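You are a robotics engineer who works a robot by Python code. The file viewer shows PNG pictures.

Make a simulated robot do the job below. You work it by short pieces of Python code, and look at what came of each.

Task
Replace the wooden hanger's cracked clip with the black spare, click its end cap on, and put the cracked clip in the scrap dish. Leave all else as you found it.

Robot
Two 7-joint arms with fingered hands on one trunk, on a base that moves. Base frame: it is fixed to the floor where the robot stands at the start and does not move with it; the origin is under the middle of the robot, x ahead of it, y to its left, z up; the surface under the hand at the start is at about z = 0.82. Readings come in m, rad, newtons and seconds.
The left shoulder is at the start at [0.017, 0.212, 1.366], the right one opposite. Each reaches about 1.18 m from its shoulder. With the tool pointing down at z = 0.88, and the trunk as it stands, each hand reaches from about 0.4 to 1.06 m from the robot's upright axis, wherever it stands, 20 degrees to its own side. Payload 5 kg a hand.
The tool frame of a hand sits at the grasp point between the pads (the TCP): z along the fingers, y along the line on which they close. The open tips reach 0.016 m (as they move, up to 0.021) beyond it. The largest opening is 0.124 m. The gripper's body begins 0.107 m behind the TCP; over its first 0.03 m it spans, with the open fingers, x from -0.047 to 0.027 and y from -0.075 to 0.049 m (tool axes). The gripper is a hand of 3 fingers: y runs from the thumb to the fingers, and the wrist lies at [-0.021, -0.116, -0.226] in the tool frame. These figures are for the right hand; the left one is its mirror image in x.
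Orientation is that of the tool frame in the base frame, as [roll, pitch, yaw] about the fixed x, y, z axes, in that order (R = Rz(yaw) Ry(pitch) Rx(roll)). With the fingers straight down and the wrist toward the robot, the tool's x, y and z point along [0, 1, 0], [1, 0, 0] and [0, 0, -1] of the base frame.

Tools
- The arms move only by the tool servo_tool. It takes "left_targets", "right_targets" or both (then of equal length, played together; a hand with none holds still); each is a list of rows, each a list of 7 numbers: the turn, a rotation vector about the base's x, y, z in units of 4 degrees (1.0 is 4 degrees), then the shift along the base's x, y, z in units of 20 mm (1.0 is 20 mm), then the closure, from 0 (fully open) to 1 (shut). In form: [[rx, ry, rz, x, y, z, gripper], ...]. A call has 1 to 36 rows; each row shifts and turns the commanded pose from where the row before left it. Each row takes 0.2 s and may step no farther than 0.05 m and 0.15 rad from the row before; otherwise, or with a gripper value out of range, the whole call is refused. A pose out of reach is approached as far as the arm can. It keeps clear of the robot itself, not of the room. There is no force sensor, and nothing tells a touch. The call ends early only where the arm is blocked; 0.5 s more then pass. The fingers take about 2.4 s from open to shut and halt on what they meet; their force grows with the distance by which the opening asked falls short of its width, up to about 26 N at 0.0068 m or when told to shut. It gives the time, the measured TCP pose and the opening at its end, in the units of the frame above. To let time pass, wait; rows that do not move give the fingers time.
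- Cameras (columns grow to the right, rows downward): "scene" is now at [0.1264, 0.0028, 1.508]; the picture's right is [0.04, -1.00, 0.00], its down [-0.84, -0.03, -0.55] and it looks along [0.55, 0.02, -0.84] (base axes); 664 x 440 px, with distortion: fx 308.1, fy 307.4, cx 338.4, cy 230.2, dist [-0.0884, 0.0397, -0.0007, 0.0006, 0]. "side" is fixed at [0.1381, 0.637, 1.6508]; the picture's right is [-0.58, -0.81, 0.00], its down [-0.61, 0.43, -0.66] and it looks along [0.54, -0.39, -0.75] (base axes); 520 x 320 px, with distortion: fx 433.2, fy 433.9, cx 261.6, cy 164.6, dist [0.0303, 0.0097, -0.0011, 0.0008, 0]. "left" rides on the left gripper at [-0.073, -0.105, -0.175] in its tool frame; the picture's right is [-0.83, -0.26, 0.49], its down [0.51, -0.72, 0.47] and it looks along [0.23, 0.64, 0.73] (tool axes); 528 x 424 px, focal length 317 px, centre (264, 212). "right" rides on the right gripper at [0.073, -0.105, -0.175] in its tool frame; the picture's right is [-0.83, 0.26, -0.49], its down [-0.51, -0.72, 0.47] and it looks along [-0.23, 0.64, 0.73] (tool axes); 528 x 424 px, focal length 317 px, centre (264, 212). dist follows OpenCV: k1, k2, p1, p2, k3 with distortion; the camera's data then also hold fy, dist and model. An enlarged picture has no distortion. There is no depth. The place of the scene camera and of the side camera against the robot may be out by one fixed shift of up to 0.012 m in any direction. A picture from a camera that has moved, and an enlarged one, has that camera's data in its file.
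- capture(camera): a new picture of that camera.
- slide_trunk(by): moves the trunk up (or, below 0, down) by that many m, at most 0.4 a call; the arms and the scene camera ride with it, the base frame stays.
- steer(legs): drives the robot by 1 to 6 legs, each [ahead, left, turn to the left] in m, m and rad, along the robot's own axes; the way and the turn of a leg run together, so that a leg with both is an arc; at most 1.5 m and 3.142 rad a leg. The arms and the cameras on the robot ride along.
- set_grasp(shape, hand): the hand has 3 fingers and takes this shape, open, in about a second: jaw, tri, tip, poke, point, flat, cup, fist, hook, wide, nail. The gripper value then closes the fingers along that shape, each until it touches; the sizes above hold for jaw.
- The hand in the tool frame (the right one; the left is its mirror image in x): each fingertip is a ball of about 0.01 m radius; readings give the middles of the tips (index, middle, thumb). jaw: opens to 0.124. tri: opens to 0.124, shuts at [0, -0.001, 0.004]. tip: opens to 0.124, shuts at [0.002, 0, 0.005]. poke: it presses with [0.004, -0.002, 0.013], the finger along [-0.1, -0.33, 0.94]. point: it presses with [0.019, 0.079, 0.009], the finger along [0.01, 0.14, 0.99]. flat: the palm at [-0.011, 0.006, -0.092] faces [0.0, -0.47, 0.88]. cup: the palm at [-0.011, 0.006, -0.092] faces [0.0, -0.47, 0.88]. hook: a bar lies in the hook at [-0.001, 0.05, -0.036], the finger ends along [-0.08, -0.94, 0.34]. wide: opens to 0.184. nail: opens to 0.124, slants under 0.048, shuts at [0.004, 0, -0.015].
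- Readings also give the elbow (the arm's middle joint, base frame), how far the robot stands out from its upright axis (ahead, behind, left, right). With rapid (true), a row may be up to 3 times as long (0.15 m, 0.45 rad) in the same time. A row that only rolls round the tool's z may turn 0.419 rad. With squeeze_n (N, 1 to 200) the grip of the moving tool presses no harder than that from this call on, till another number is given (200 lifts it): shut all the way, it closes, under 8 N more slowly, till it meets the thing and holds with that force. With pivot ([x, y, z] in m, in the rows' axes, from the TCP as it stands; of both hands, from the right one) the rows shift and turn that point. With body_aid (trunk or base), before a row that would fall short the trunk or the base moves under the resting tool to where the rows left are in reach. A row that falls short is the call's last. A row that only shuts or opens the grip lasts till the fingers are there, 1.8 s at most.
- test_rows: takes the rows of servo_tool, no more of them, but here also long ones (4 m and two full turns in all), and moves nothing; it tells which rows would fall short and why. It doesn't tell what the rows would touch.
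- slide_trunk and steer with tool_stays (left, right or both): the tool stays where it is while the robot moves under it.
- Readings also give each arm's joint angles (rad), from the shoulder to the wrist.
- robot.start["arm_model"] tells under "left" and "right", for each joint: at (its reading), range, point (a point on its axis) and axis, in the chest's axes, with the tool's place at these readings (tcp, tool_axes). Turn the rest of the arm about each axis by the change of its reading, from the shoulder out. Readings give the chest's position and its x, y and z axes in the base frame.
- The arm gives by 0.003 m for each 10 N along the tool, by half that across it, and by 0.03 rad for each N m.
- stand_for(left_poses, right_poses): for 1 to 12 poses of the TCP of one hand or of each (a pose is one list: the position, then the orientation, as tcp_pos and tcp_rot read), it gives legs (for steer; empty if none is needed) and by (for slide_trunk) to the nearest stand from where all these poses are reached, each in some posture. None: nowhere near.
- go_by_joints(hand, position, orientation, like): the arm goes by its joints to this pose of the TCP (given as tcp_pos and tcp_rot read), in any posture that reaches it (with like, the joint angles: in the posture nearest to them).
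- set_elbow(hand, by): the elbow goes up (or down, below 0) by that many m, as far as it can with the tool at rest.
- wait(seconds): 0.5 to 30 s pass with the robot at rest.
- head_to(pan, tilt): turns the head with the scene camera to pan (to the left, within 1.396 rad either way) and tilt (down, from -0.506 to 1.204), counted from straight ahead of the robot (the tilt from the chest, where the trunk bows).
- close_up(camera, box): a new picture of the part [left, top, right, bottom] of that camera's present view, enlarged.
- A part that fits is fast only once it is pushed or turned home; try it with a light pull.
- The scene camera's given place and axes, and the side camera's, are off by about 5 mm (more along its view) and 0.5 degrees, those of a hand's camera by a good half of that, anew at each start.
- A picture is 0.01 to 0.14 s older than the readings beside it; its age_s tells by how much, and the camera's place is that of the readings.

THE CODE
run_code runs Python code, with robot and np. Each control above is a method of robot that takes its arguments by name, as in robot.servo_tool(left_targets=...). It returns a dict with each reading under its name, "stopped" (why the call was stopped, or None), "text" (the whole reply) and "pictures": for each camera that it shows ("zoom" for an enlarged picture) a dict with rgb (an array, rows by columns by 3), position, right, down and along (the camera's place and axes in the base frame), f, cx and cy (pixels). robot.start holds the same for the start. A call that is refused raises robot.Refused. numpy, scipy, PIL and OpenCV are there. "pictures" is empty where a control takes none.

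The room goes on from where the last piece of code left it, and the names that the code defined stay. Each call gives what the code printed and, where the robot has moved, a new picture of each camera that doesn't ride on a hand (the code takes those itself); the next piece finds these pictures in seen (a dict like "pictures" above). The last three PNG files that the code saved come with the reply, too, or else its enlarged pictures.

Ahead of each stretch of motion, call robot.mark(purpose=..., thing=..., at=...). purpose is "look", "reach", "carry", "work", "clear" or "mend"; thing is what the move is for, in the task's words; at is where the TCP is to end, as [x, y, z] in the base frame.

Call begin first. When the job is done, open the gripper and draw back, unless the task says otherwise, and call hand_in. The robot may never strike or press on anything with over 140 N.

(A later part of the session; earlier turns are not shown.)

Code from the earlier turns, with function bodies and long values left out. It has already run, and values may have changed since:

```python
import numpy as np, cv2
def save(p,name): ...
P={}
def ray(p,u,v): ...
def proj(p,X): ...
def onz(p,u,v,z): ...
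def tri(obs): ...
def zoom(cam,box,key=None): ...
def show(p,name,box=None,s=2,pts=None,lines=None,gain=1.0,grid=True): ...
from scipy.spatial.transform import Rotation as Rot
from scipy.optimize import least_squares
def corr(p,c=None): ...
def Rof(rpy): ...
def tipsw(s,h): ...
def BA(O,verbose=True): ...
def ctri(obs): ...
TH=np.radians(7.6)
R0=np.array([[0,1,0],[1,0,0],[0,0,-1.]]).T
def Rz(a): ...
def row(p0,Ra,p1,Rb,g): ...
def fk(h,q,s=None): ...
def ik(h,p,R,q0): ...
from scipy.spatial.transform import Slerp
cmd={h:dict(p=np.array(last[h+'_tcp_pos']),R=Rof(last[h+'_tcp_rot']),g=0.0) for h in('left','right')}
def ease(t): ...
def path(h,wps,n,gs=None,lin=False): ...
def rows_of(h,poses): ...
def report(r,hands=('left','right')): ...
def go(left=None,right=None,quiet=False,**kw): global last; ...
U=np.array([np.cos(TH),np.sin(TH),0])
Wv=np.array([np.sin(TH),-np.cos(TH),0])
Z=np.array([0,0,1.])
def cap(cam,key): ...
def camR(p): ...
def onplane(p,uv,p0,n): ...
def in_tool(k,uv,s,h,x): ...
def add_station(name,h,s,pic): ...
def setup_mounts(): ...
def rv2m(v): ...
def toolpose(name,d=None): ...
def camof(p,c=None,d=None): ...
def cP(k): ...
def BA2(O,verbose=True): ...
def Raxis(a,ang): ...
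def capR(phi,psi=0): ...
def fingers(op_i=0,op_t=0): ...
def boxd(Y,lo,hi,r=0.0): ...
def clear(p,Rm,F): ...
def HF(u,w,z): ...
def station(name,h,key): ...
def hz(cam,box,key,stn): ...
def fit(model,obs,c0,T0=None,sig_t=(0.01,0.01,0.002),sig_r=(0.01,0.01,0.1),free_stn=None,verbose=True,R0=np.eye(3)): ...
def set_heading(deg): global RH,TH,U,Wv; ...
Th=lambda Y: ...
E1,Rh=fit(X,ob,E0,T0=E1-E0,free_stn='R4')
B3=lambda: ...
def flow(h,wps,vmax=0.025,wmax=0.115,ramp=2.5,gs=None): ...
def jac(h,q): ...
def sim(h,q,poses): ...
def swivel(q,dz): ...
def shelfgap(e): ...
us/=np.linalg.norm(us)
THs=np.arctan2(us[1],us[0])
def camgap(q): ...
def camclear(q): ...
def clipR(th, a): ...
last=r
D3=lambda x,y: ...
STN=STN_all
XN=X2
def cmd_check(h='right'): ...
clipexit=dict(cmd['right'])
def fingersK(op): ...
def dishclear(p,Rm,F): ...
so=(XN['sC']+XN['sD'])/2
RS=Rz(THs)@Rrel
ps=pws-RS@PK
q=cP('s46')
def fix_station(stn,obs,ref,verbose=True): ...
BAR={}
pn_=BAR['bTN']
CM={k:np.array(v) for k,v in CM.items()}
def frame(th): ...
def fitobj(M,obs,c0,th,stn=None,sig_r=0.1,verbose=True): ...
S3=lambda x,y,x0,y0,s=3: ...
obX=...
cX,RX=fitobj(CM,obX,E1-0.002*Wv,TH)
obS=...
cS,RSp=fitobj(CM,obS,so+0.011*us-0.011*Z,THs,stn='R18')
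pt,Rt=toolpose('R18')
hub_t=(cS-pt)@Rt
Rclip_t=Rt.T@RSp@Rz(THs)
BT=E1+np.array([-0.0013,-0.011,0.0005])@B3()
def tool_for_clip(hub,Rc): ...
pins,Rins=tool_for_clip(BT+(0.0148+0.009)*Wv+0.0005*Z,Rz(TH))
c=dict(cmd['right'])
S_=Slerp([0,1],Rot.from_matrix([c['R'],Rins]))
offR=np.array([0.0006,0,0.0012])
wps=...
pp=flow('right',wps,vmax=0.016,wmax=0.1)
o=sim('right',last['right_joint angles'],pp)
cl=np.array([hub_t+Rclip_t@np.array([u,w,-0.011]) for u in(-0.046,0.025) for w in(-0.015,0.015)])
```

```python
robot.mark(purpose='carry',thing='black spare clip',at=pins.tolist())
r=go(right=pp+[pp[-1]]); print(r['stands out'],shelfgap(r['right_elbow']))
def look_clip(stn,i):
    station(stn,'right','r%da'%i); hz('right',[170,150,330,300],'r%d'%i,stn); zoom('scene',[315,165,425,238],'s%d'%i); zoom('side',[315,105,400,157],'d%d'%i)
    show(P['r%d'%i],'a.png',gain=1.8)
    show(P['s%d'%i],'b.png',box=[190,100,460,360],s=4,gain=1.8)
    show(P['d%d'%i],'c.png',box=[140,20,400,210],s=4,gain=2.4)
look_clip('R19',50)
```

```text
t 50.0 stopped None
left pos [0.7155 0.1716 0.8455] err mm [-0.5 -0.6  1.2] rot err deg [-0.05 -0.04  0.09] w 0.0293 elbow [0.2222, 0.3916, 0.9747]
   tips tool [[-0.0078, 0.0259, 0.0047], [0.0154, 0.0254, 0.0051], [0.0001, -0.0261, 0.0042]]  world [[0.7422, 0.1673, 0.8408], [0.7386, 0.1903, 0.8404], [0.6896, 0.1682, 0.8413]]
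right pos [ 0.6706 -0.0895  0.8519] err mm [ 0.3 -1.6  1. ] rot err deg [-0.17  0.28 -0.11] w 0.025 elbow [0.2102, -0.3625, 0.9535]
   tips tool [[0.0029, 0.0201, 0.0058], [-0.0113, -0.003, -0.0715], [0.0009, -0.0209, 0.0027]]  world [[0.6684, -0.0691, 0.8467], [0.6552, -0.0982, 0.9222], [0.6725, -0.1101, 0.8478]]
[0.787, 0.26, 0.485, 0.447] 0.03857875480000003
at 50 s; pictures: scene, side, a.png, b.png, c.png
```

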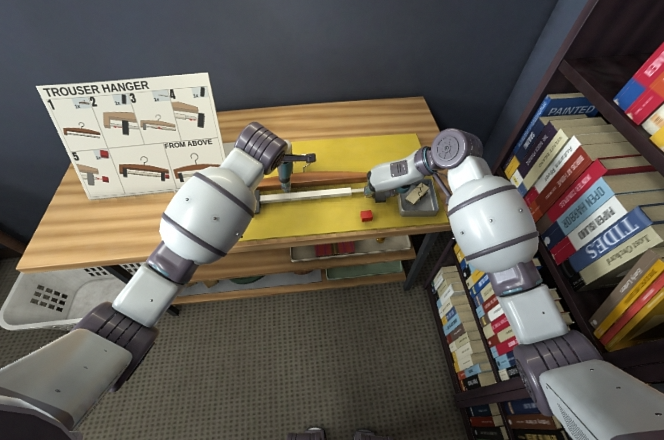

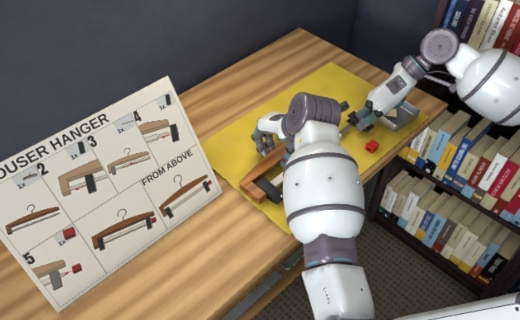

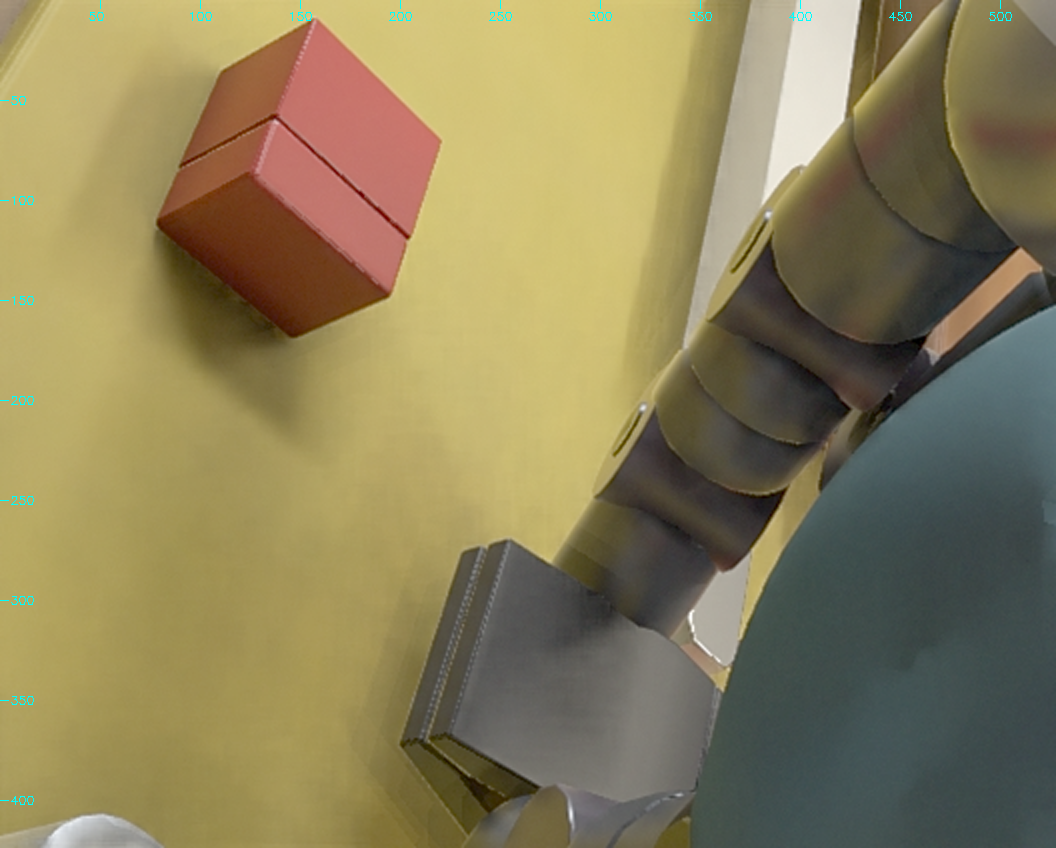

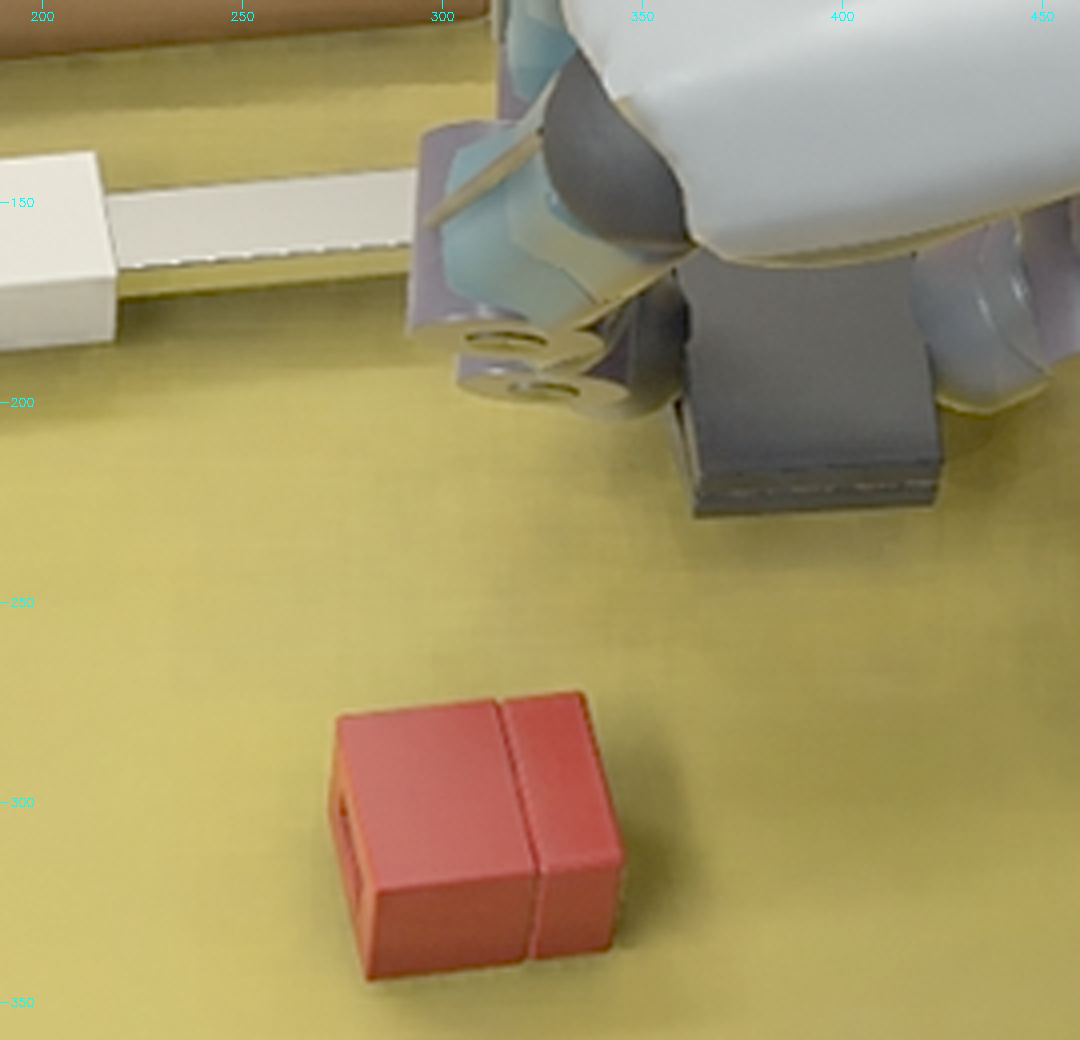

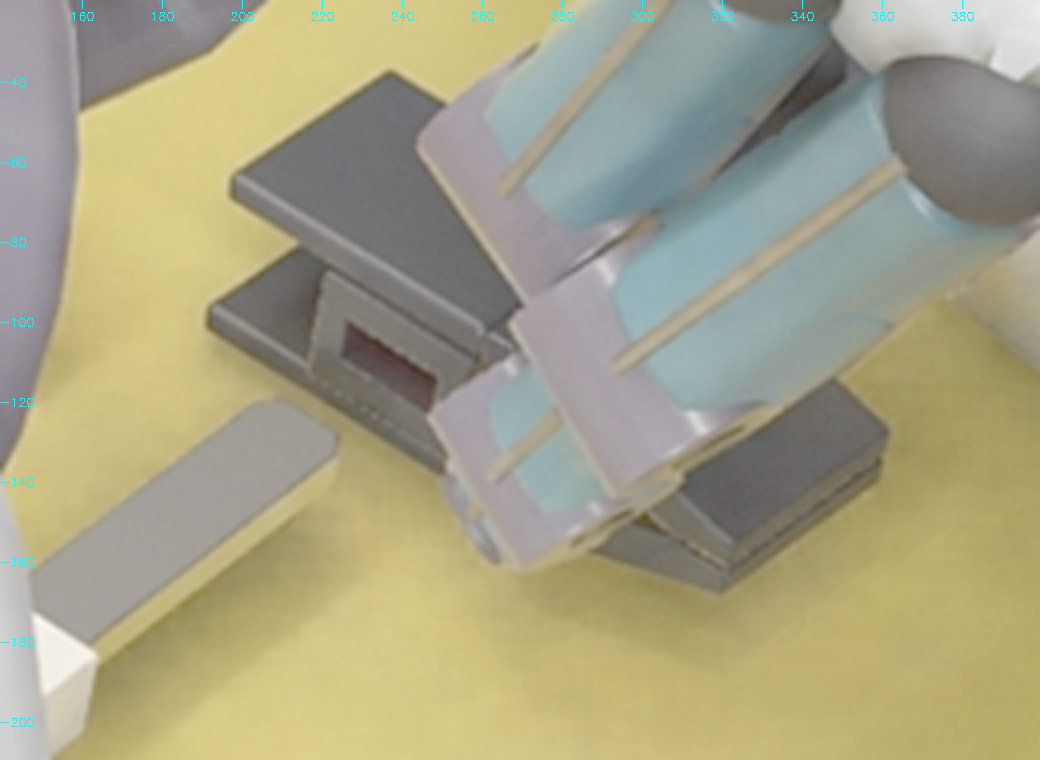

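```python
REF=dict(XN);REF.update(BAR)
fix_station('R19',{'r50':dict(cNL=(157,9),cFL=(220.5,70),cFR=(195,147),cNR=(127,88),cNRb=(78,112),cFRb=(146,168.5),cNLb=(110,36),cFm=(204,119),cNm=(138,58),bTN=(345,307),bTN2=(347,321),bTF2=(362,333),bTF=(367,327))},REF)
S4=lambda x,y,x0,y0:S3(x,y,x0,y0,4)
CM.update(oTF=np.array([0.0068,-0.0148,0.0035]),oBF=np.array([0.0068,-0.0148,-0.0035]),oTN=np.array([-0.0068,-0.0148,0.0035]),oBN=np.array([-0.0068,-0.0148,-0.0035]))
ob={'r50':dict(tL=(255,270),tR=(223,368),tbL=(232,275),tbR=(200,372),kL=(335,319),rL=(359,344)),
's50':{n:S4(*uv,190,100) for n,uv in dict(tL=(699,474),tR=(942,462),tbL=(693,518),tbR=(935,505)).items()},
'd50':{n:S4(*uv,140,20) for n,uv in dict(hL=(232,177),hR=(391,70),hbL=(207,325),rL=(482,330),tL=(733,543),tR=(888,430),tbL=(721,593),tbR=(879,478),oTF=(348,321),oBF=(341,357),oTN=(440,381),oBN=(431,413)).items()}}
cS,RSp=fitobj(CM,ob,BT+0.025*Wv,TH)
mouth=cS+RSp@(-0.0148*Wv)
print('hub',np.round(1000*B3()@(cS-BT),1),'mouth',np.round(1000*B3()@(mouth-BT),1),'rot u,w,z',np.degrees(B3()@Rot.from_matrix(RSp).as_rotvec()))
hc=np.mean([ob['d50'][k] for k in('oTF','oBF','oTN','oBN')],0); print('hole centre by side cam on mouth plane',np.round(1000*B3()@(onplane(cP('d50'),hc,mouth,Wv)-BT),1))
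for n in ['bTN','bTN2','bTF2','bTF']: print(n,np.round(1000*B3()@(onz(cP('d42'),*{'bTN':(223.9,133.3),'bTN2':(224.1,128.1),'bTF2':(210.2,118.9),'bTF':(202.6,120.2)}[n],BT[2]+0.0024)-BT),1))
print(toolpose('R19')[0],cmd['right']['p'])
```

```text
R19 [-0.0005 -0.0006  0.0002  0.0002  0.0007 -0.0011] res [ 0.1 -0.1 -0.7  0.4 -0.5  0.  -0.9 -0.2  1.6 -0.4 -0.4 -0.4  0.7 -2.3  0.3 -0.2  0.3  0.  -1.1  1.9  0.7 -0.6  0.2  0.5 -0.2  2.8]
centre [ 0.6956 -0.0861  0.8413] rot deg [ 0.9557  1.9603 -2.6358] stn [0. 0. 0. 0. 0. 0.]
{('r50', 'tL'): [-0.3, -0.5], ('r50', 'tR'): [1.1, -0.5], ('r50', 'tbL'): [-0.6, -0.0], ('r50', 'tbR'): [-0.6, -0.5], ('r50', 'kL'): [-0.1, 1.1], ('r50', 'rL'): [-2.0, -2.0], ('s50', 'tL'): [1.0, -0.5], ('s50', 'tR'): [0.6, -0.3], ('s50', 'tbL'): [0.6, -0.5], ('s50', 'tbR'): [0.1, -0.1], ('d50', 'hL'): [0.2, -0.4], ('d50', 'hR'): [0.6, -0.2], ('d50', 'hbL'): [-0.2, 0.5], ('d50', 'rL'): [1.0, 0.5], ('d50', 'tL'): [-0.6, -0.3], ('d50', 'tR'): [0.4, -0.3], ('d50', 'tbL'): [-0.2, 0.2], ('d50', 'tbR'): [-0.0, 0.7], ('d50', 'oTF'): [-1.3, -2.7], ('d50', 'oBF'): [-1.8, 0.4], ('d50', 'oTN'): [-0.2, -2.7], ('d50', 'oBN'): [-0.4, 1.4]}
hub [-1.4 27.4  1.5] mouth [-0.7 12.6  1.8] rot u,w,z [ 1.2537 -1.7845 -2.6358]
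hole centre by side cam on mouth plane [-1.3 12.6  1.6]
bTN [-6.1 -3.3  2.4]
bTN2 [-4.2 -0.6  2.4]
bTF2 [ 3.7 -0.3  2.4]
bTF [ 5.5 -3.3  2.4]
[ 0.6702 -0.0903  0.8518] [ 0.6703 -0.0879  0.8509]
at 50 s; pictures: none, as the robot has not moved
```

```python
def corrected(mouth,Robj,target,gain=1.0):
    """command that takes the held part's mouth point to target and undoes its rotation error"""
    c=cmd['right']; dR=rv2m(-gain*Rot.from_matrix(Robj).as_rotvec())
    pt=toolpose(list(STN)[-1])[0]
    newp=target+dR@(pt-mouth)
    return c['p']+(newp-pt),dR@c['R']
pn,Rn=corrected(mouth,RSp,BT+0.003*Wv+0.0002*U+0.0001*Z)
print(np.round(1000*B3()@(pn-cmd['right']['p']),1))
robot.mark(purpose='work',thing='black spare clip',at=(pn-0.052*Wv).tolist())
pp=path('right',[(pn,Rn,1)],4)
r=go(right=pp+[pp[-1]])
look_clip('R20',51)
```

```text
[ 1.3 -8.7 -2.2]
t 51.2 stopped None
left pos [0.7155 0.1716 0.8455] err mm [-0.5 -0.6  1.2] rot err deg [-0.05 -0.04  0.09] w 0.0293 elbow [0.2222, 0.3916, 0.9747]
   tips tool [[-0.0078, 0.0259, 0.0047], [0.0154, 0.0254, 0.0051], [0.0001, -0.0261, 0.0042]]  world [[0.7422, 0.1673, 0.8408], [0.7386, 0.1903, 0.8404], [0.6896, 0.1682, 0.8413]]
right pos [ 0.6693 -0.0798  0.8497] err mm [-0.9 -0.7  1. ] rot err deg [ 0.24 -0.1  -0.31] w 0.025 elbow [0.2094, -0.3613, 0.9496]
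   tips tool [[0.0029, 0.0201, 0.0058], [-0.0113, -0.003, -0.0715], [0.0019, -0.0212, 0.003]]  world [[0.6664, -0.0596, 0.8442], [0.6514, -0.0886, 0.9194], [0.6715, -0.1007, 0.8452]]
at 51 s; pictures: scene, side, a.png, b.png, c.png
```

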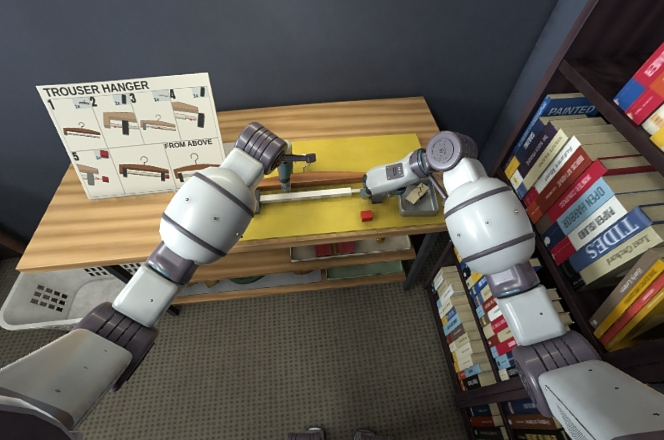

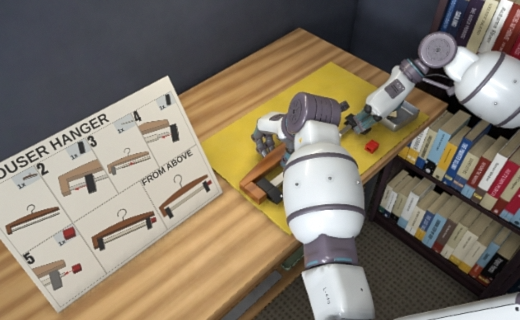

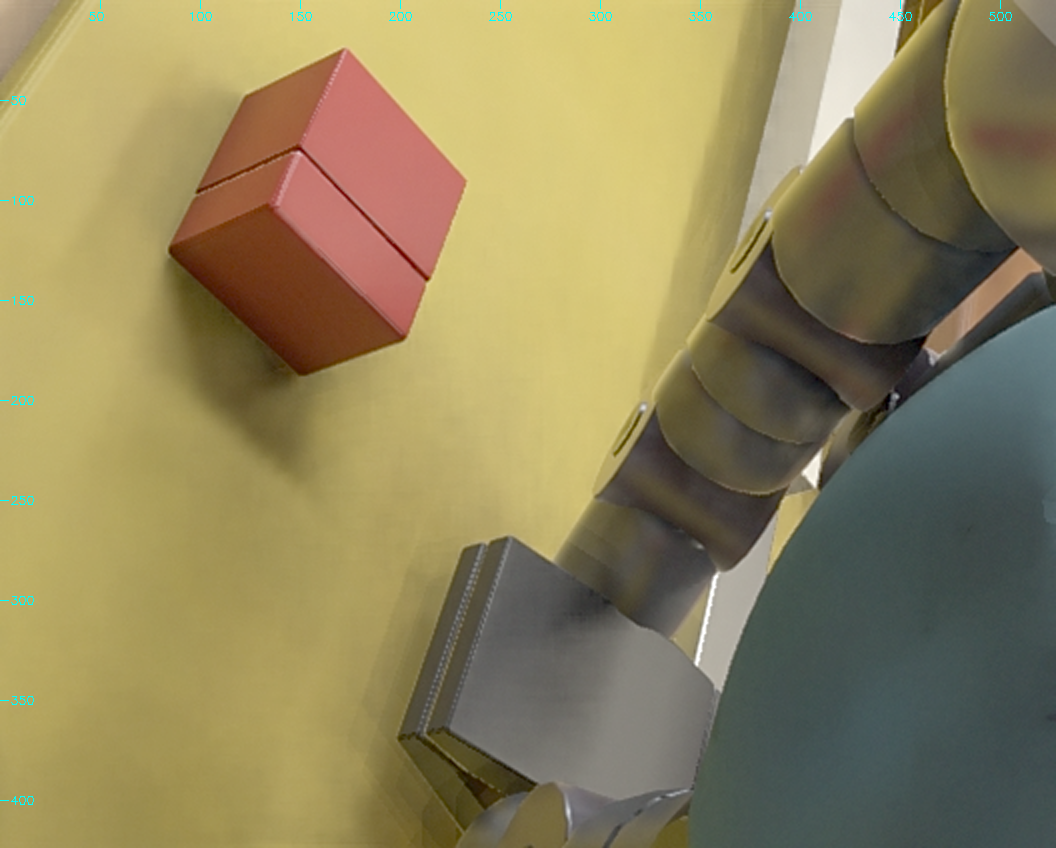

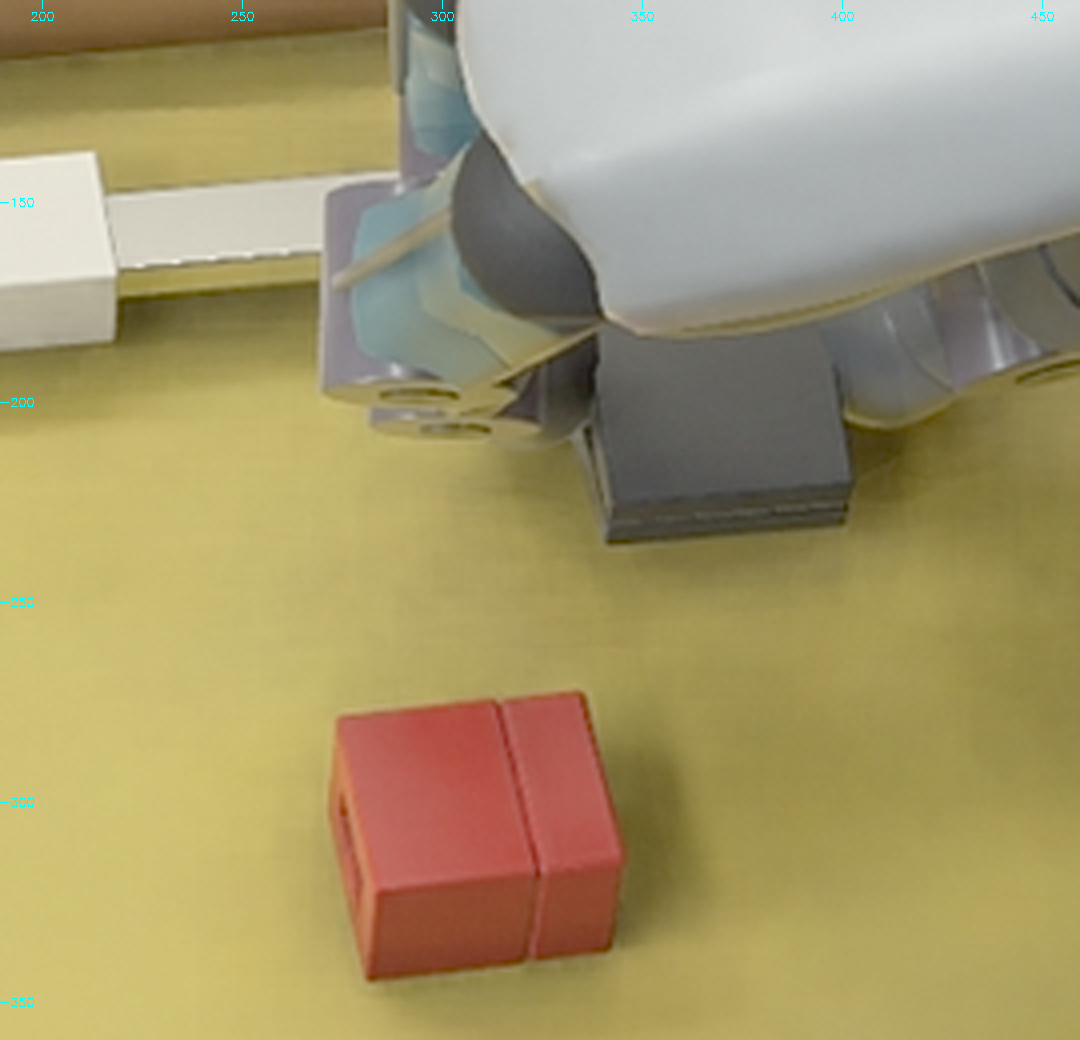

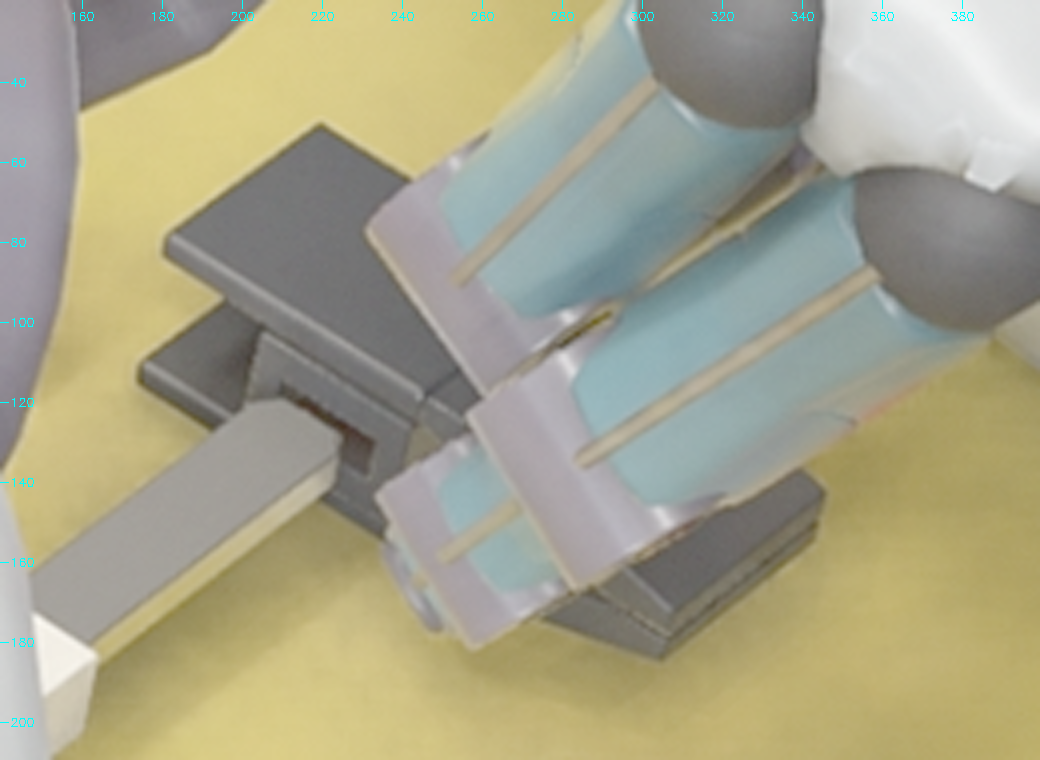

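```python
fix_station('R20',{'r51':dict(cNL=(173,24),cFL=(233,90.5),cFR=(202,169),cNR=(137,103),cNRb=(84,125),cFRb=(150,187.5),cNLb=(123,48),cFm=(214,139.5),cNm=(150,74))},REF)
for k in('oTF','oTN'): CM[k][2]=0.0027
for k in('oBF','oBN'): CM[k][2]=-0.0027
ob={'r51':dict(tL=(255.5,268.5),tR=(221.5,364),tbL=(232,273.5),tbR=(199,369),kL=(335,319),rL=(359,344)),
's51':{n:S4(*uv,190,100) for n,uv in dict(tL=(612,500),tR=(853,482),tbL=(606,544),tbR=(845,525)).items()},
'd51':{n:S4(*uv,140,20) for n,uv in dict(hL=(165,237),hR=(321,123),hbL=(138,380),rL=(425,390),tL=(673,610),tR=(826,492),tbL=(662,660),tbR=(817,539),oTF=(283,382),oTN=(376,443),oBN=(368,477)).items()}}
cS,RSp=fitobj(CM,ob,BT+0.018*Wv,TH)
mouth=cS+RSp@(-0.0148*Wv)
print('hub',np.round(1000*B3()@(cS-BT),1),'mouth',np.round(1000*B3()@(mouth-BT),1),'rot u,w,z',np.degrees(B3()@Rot.from_matrix(RSp).as_rotvec()))
hc=np.mean([ob['d51'][k] for k in('oTF','oBN')],0); print('hole centre by side cam on mouth plane',np.round(1000*B3()@(onplane(cP('d51'),hc,mouth,Wv)-BT),1))
```

```text
R20 [-0.0008  0.0002 -0.0002  0.      0.      0.0002] res [-0.4  0.  -0.5  0.2  0.3 -0.1 -0.9  0.8  1.8  0.2 -0.1 -0.4 -0.2 -1.8  0.1  0.4  0.3 -0.2]
centre [ 0.6941 -0.075   0.8396] rot deg [ 0.6676  0.0239 -0.8662] stn [0. 0. 0. 0. 0. 0.]
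{('r51', 'tL'): [0.0, -0.7], ('r51', 'tR'): [1.7, 0.8], ('r51', 'tbL'): [0.1, -0.5], ('r51', 'tbR'): [-0.6, -0.5], ('r51', 'kL'): [0.0, 1.1], ('r51', 'rL'): [-2.2, -1.4], ('s51', 'tL'): [0.5, 0.3], ('s51', 'tR'): [0.3, 0.1], ('s51', 'tbL'): [0.4, -0.2], ('s51', 'tbR'): [0.2, -0.1], ('d51', 'hL'): [0.5, -0.4], ('d51', 'hR'): [0.5, -0.1], ('d51', 'hbL'): [-0.2, 0.8], ('d51', 'rL'): [-0.0, 1.8], ('d51', 'tL'): [-0.1, 0.0], ('d51', 'tR'): [0.2, -0.4], ('d51', 'tbL'): [-0.2, 0.1], ('d51', 'tbR'): [-0.5, 0.5], ('d51', 'oTF'): [-1.4, -1.2], ('d51', 'oTN'): [-0.2, -1.0], ('d51', 'oBN'): [-0.2, -0.5]}
hub [-1.1 16.2 -0.2] mouth [-0.9  1.4  0. ] rot u,w,z [ 0.663   0.082  -0.8662]
hole centre by side cam on mouth plane [-1.4  1.4 -0.2]
at 51 s; pictures: none, as the robot has not moved
```

```python
pn,Rn=corrected(mouth,RSp,BT+0.0010*Wv+0.0001*U+0.0002*Z,gain=0.8)
pp=[(pn,Rn,1)]+[(pn-d*Wv,Rn,1) for d in (0.002,0.0045,0.007,0.010)]
r=go(right=pp)
look_clip('R21',52)
```

```text
t 52.7 stopped None
left pos [0.7155 0.1716 0.8455] err mm [-0.5 -0.6  1.2] rot err deg [-0.05 -0.04  0.09] w 0.0293 elbow [0.2222, 0.3916, 0.9747]
   tips tool [[-0.0078, 0.0259, 0.0047], [0.0154, 0.0254, 0.0051], [0.0001, -0.0261, 0.0042]]  world [[0.7422, 0.1673, 0.8408], [0.7386, 0.1903, 0.8404], [0.6896, 0.1682, 0.8413]]
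right pos [ 0.6691 -0.0697  0.8481] err mm [-0.7 -0.8 -1. ] rot err deg [-0.18 -0.02 -0.16] w 0.0251 elbow [0.2145, -0.3545, 0.9525]
   tips tool [[0.0029, 0.0201, 0.0058], [-0.0113, -0.003, -0.0715], [0.0019, -0.0212, 0.003]]  world [[0.6659, -0.0496, 0.8423], [0.6514, -0.0776, 0.9179], [0.6716, -0.0906, 0.8439]]
at 53 s; pictures: scene, side, a.png, b.png, c.png
```

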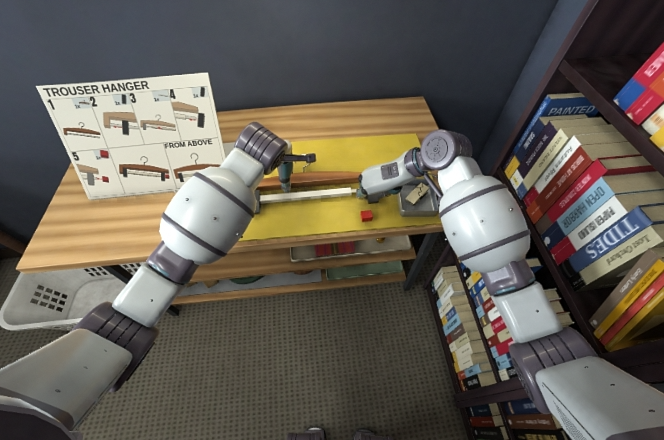

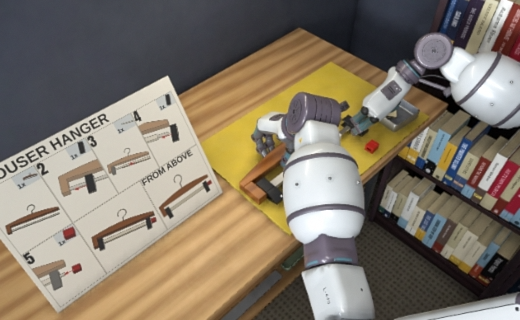

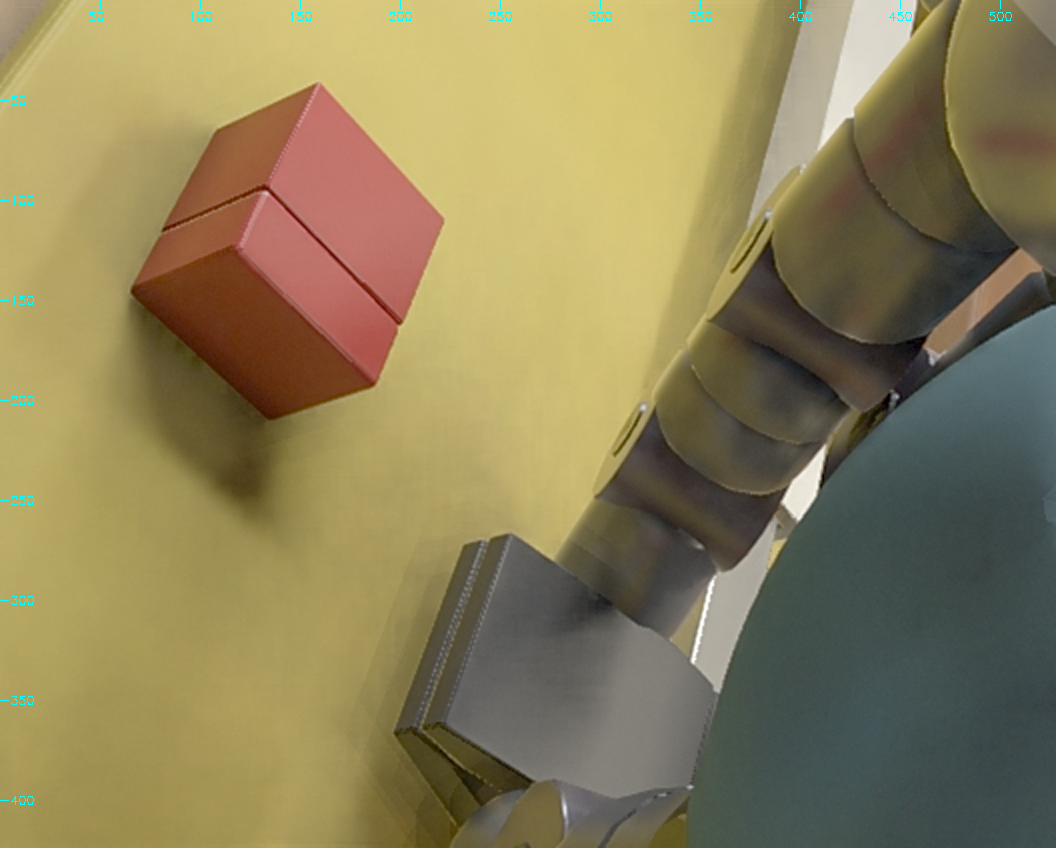

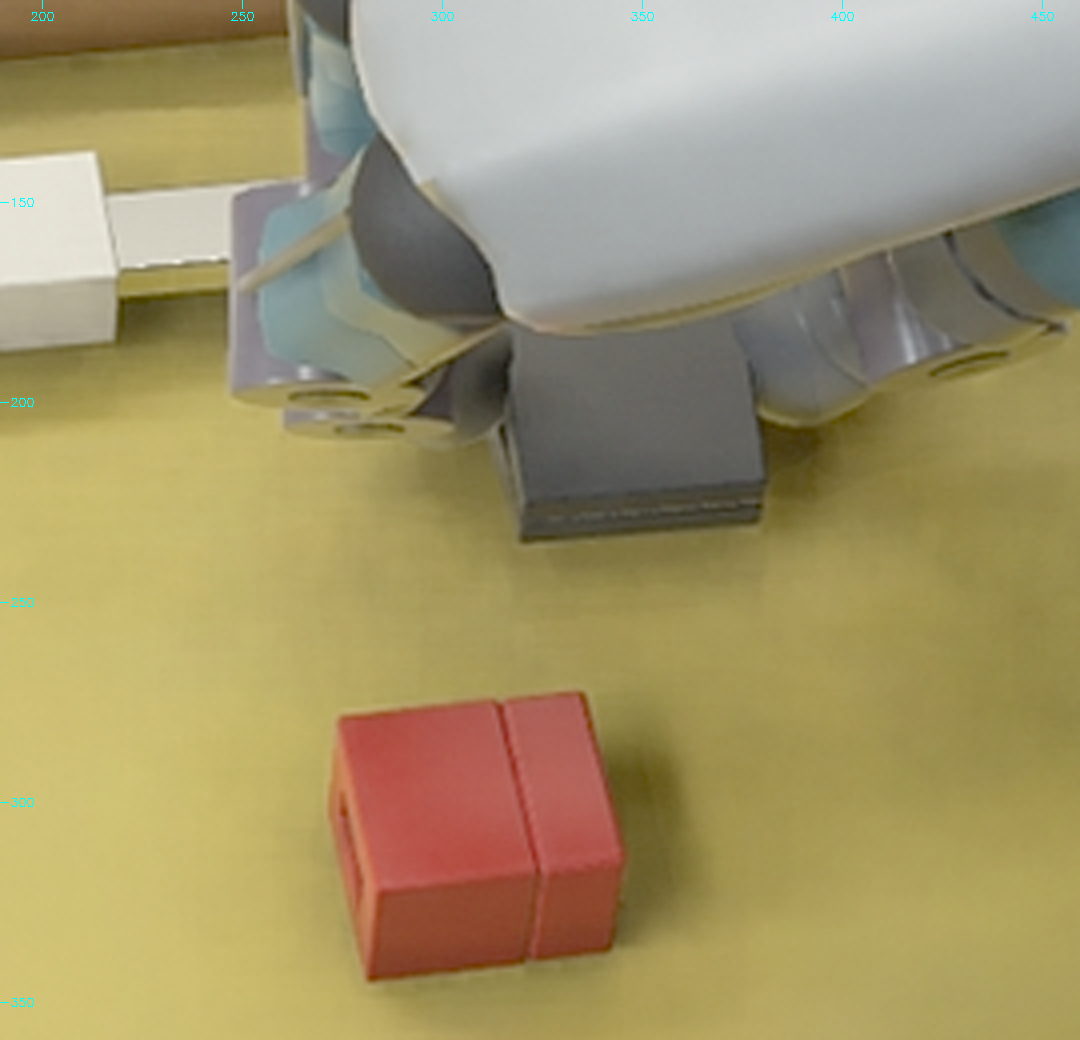

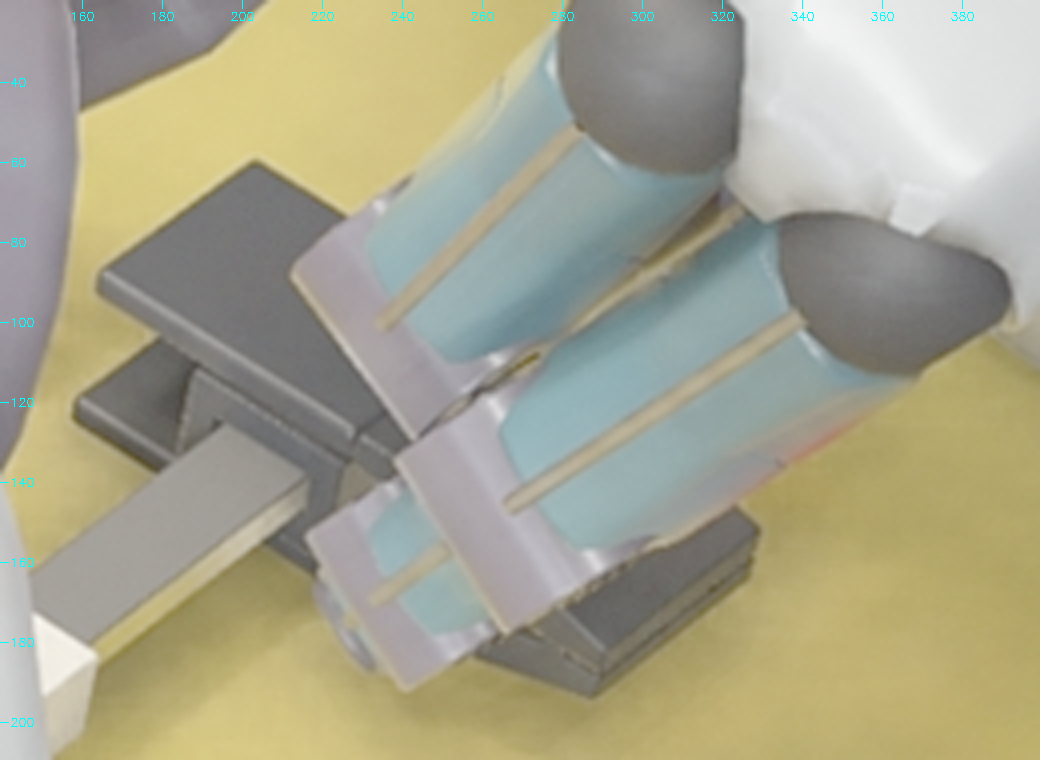

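```python
c=dict(cmd['right']); pe=c['p']-0.0405*Wv+0.0002*Z
robot.mark(purpose='work',thing='black spare clip',at=pe.tolist())
r=go(right=path('right',[(pe,c['R'],1)],10))
station('R22','right','r53a'); hz('right',[190,205,330,360],'r53','R22'); zoom('scene',[315,165,425,238],'s53'); zoom('side',[315,105,400,157],'d53')
show(P['r53'],'a.png',gain=1.8)
show(P['s53'],'b.png',box=[100,60,450,360],s=3,gain=1.6,pts=[proj(cP('s53'),XN[n]) for n in ['E2','F2']])
show(P['d53'],'c.png',gain=1.8,pts=[proj(cP('d53'),XN[n]) for n in ['E2','F2']])
```

```text
t 54.9 stopped None
left pos [0.7155 0.1716 0.8455] err mm [-0.5 -0.6  1.2] rot err deg [-0.05 -0.04  0.09] w 0.0293 elbow [0.2222, 0.3916, 0.9747]
   tips tool [[-0.0078, 0.0259, 0.0047], [0.0154, 0.0254, 0.0051], [0.0001, -0.0261, 0.0042]]  world [[0.7422, 0.1673, 0.8408], [0.7386, 0.1903, 0.8404], [0.6896, 0.1682, 0.8413]]
right pos [ 0.6638 -0.0298  0.8503] err mm [ 0.4 -0.9  1. ] rot err deg [-0.18 -0.02 -0.16] w 0.0251 elbow [0.2168, -0.3326, 0.9456]
   tips tool [[0.0029, 0.0201, 0.0058], [-0.0113, -0.003, -0.0715], [0.0019, -0.0212, 0.003]]  world [[0.6606, -0.0097, 0.8445], [0.6461, -0.0377, 0.9201], [0.6663, -0.0507, 0.8461]]
at 55 s; pictures: scene, side, a.png, b.png, c.png
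```

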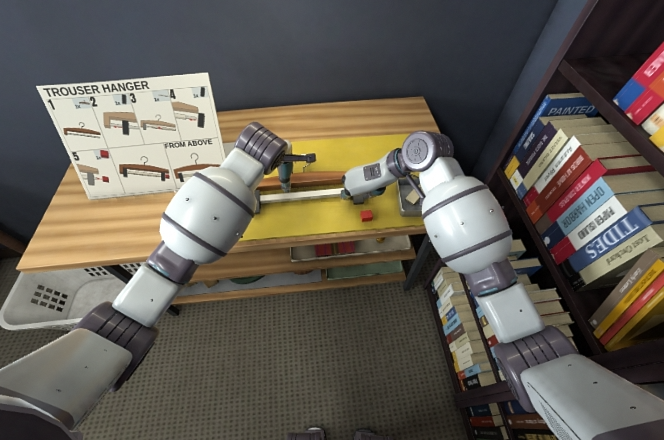

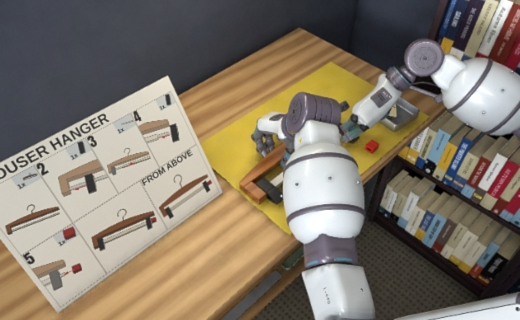

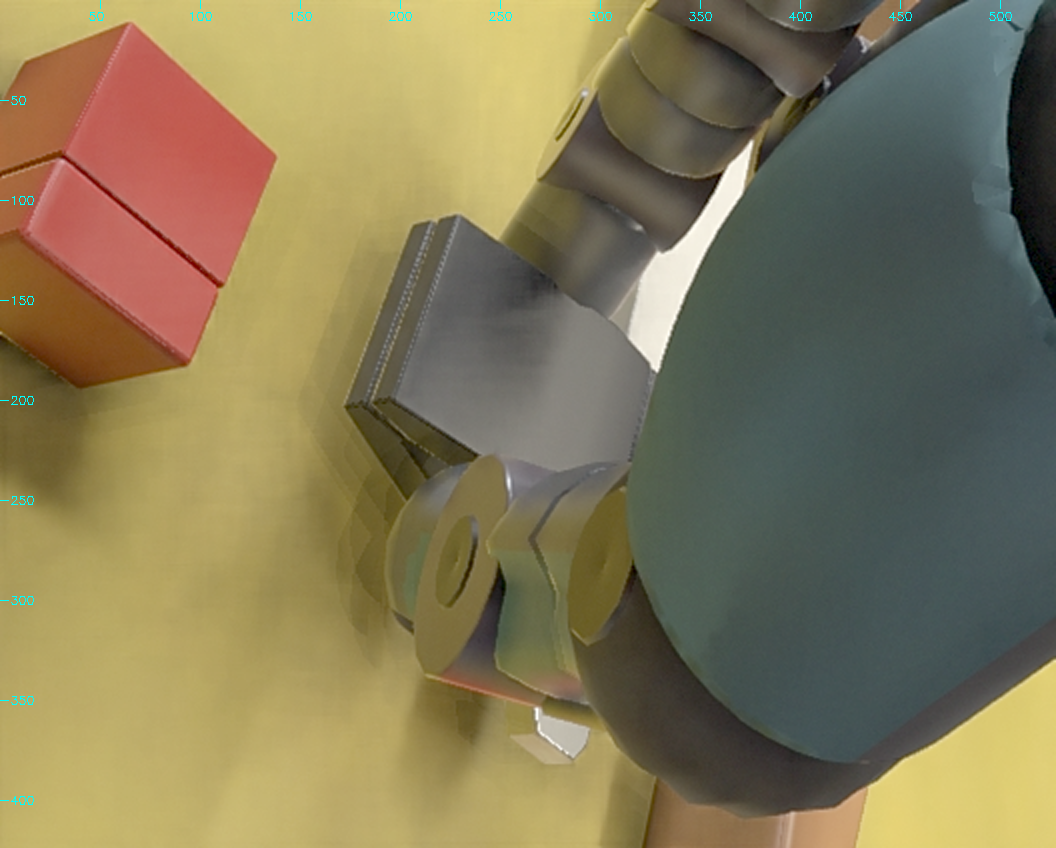

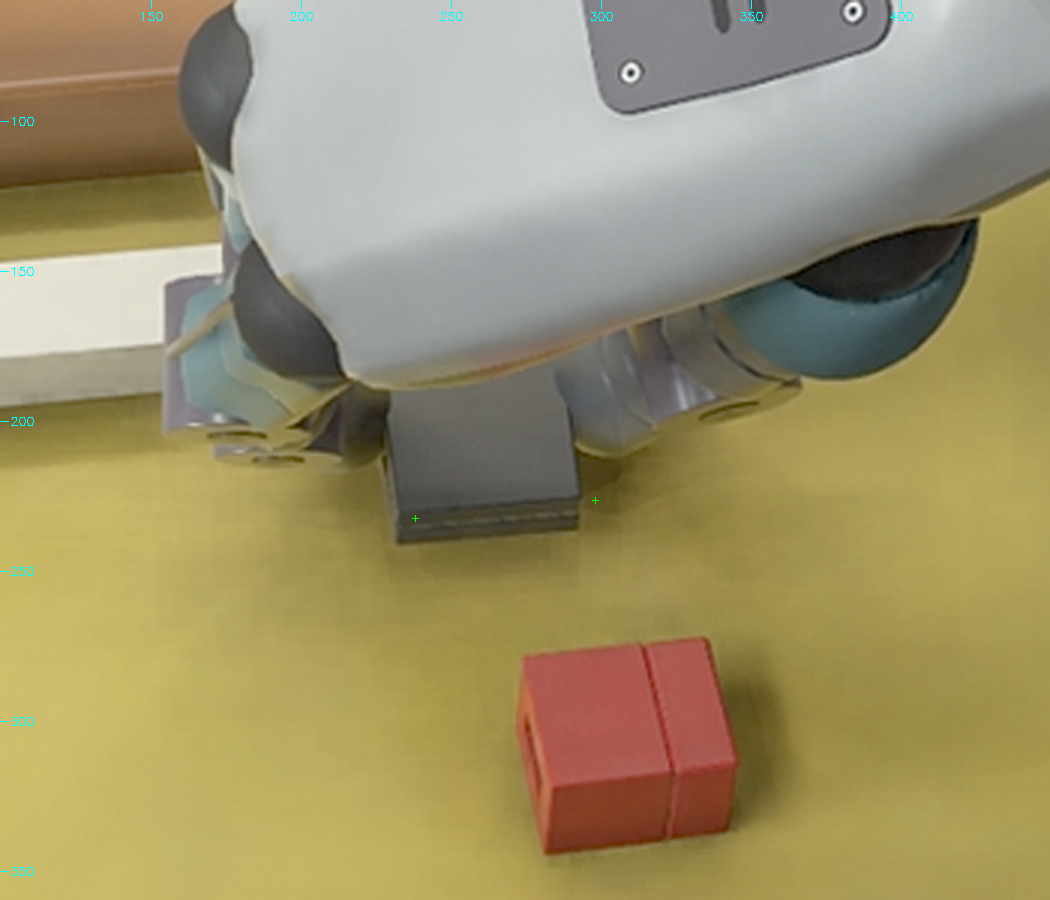

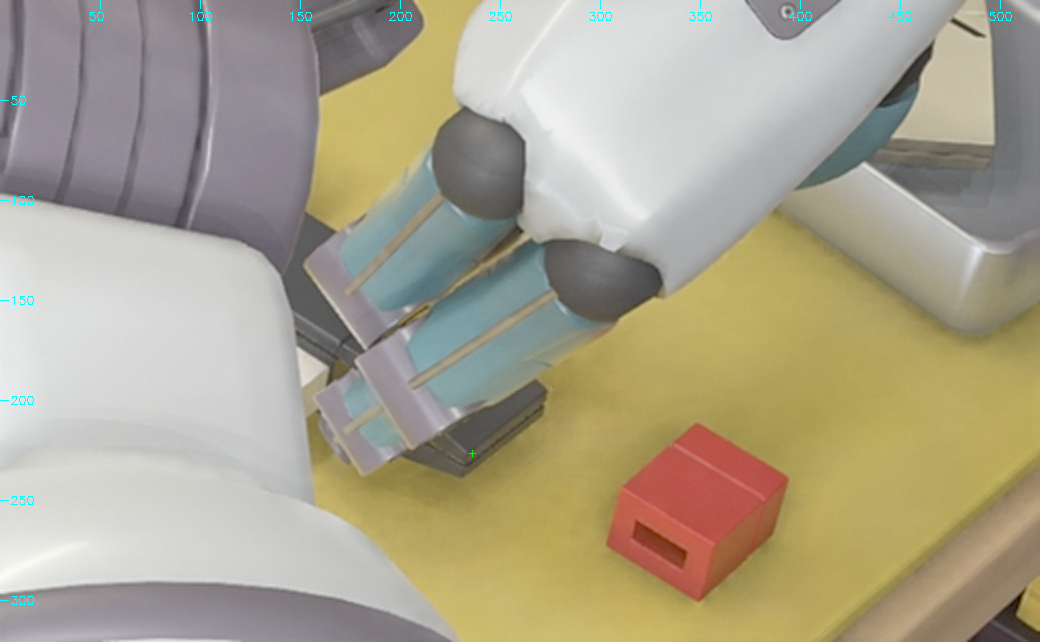

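```python
c=dict(cmd['right'])
CC=(XN['cFL']+XN['cFR']+XN['cNL']+XN['cNR'])/4-0.0084*Z
wc=XN['cFR']+XN['cNR']-XN['cFL']-XN['cNL']; THc=np.arctan2(wc[0],-wc[1]); print(CC,np.degrees(THc))
uc,wc=frame(THc)[:,0],frame(THc)[:,1]
RCp=Rz(THc)@Raxis([0,1,0],-2.5)@R0; PC=np.array([0.0013,-0.0008,0.0038])
pwc=CC+0.002*wc; pwc[2]=0.8412; pcg=pwc-RCp@PC; pcpre=pcg+0.02*Z
robot.mark(purpose='clear',thing='black spare clip',at=(c['p']+0.03*Z).tolist())
r=go(right=[(c['p'],c['R'],0.70)],quiet=True); print(r['right_grip_width'])
S_=Slerp([0,1],Rot.from_matrix([c['R'],RCp]))
wps=[(c['p']+np.array([-0.008,0,0.028]),S_(0.04).as_matrix(),0.70),(np.array([0.625,-0.048,0.885]),S_(0.62).as_matrix(),0.70),(pcpre,RCp,0.70)]
pp=flow('right',wps,vmax=0.016,wmax=0.115); o=sim('right',last['right_joint angles'],pp); print(len(pp),min(shelfgap(e) for _,e in o),camclear(o[-1][0]),o[-1])
robot.mark(purpose='reach',thing='end cap',at=pcg.tolist())
r=go(right=pp)
station('R23','right','r54a'); hz('right',[170,150,330,330],'r54','R23'); q=cP('r54')
CN=['cFL','cFR','cNL','cNR','cNLb','cFm','cNm']
show(P['r54'],'a.png',gain=1.3,pts=[proj(q,XN[n]) for n in CN]+list(proj(q,tipsw(last,'right'))))
show(P['r54a'],'b.png',gain=1.4)
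zoom('side',[315,105,400,157],'d54'); show(P['d54'],'c.png',gain=1.8)
```

```text
[ 0.6049 -0.0524  0.8368] 9.933425808480068
0.0387
19 0.0661524624277928 0.09284673866933833 (array([ 0.2576, -0.1104, -0.1726,  1.9994, -0.0795, -1.4048, -0.0409]), array([ 0.0885, -0.1525,  0.8958]))
t 60.7 stopped None
left pos [0.7156 0.1717 0.8455] err mm [-0.4 -0.5  1.2] rot err deg [-0.05 -0.04  0.09] w 0.0293 elbow [0.2222, 0.3916, 0.9747]
   tips tool [[-0.0078, 0.0259, 0.0047], [0.0154, 0.0254, 0.0051], [0.0001, -0.0261, 0.0042]]  world [[0.7423, 0.1674, 0.8408], [0.7387, 0.1904, 0.8404], [0.6897, 0.1683, 0.8413]]
right pos [ 0.6054 -0.0548  0.8648] err mm [-0.7  0.7 -0.2] rot err deg [ 0.27  0.11 -0.01] w 0.0387 elbow [0.1319, -0.2961, 0.9064]
   tips tool [[0.0011, 0.0284, 0.0048], [-0.013, -0.0054, -0.057], [-0.0003, -0.03, 0.0029]]  world [[0.6334, -0.0488, 0.8612], [0.6, -0.0692, 0.9215], [0.576, -0.0602, 0.8606]]
at 61 s; pictures: scene, side, a.png, b.png, c.png
```

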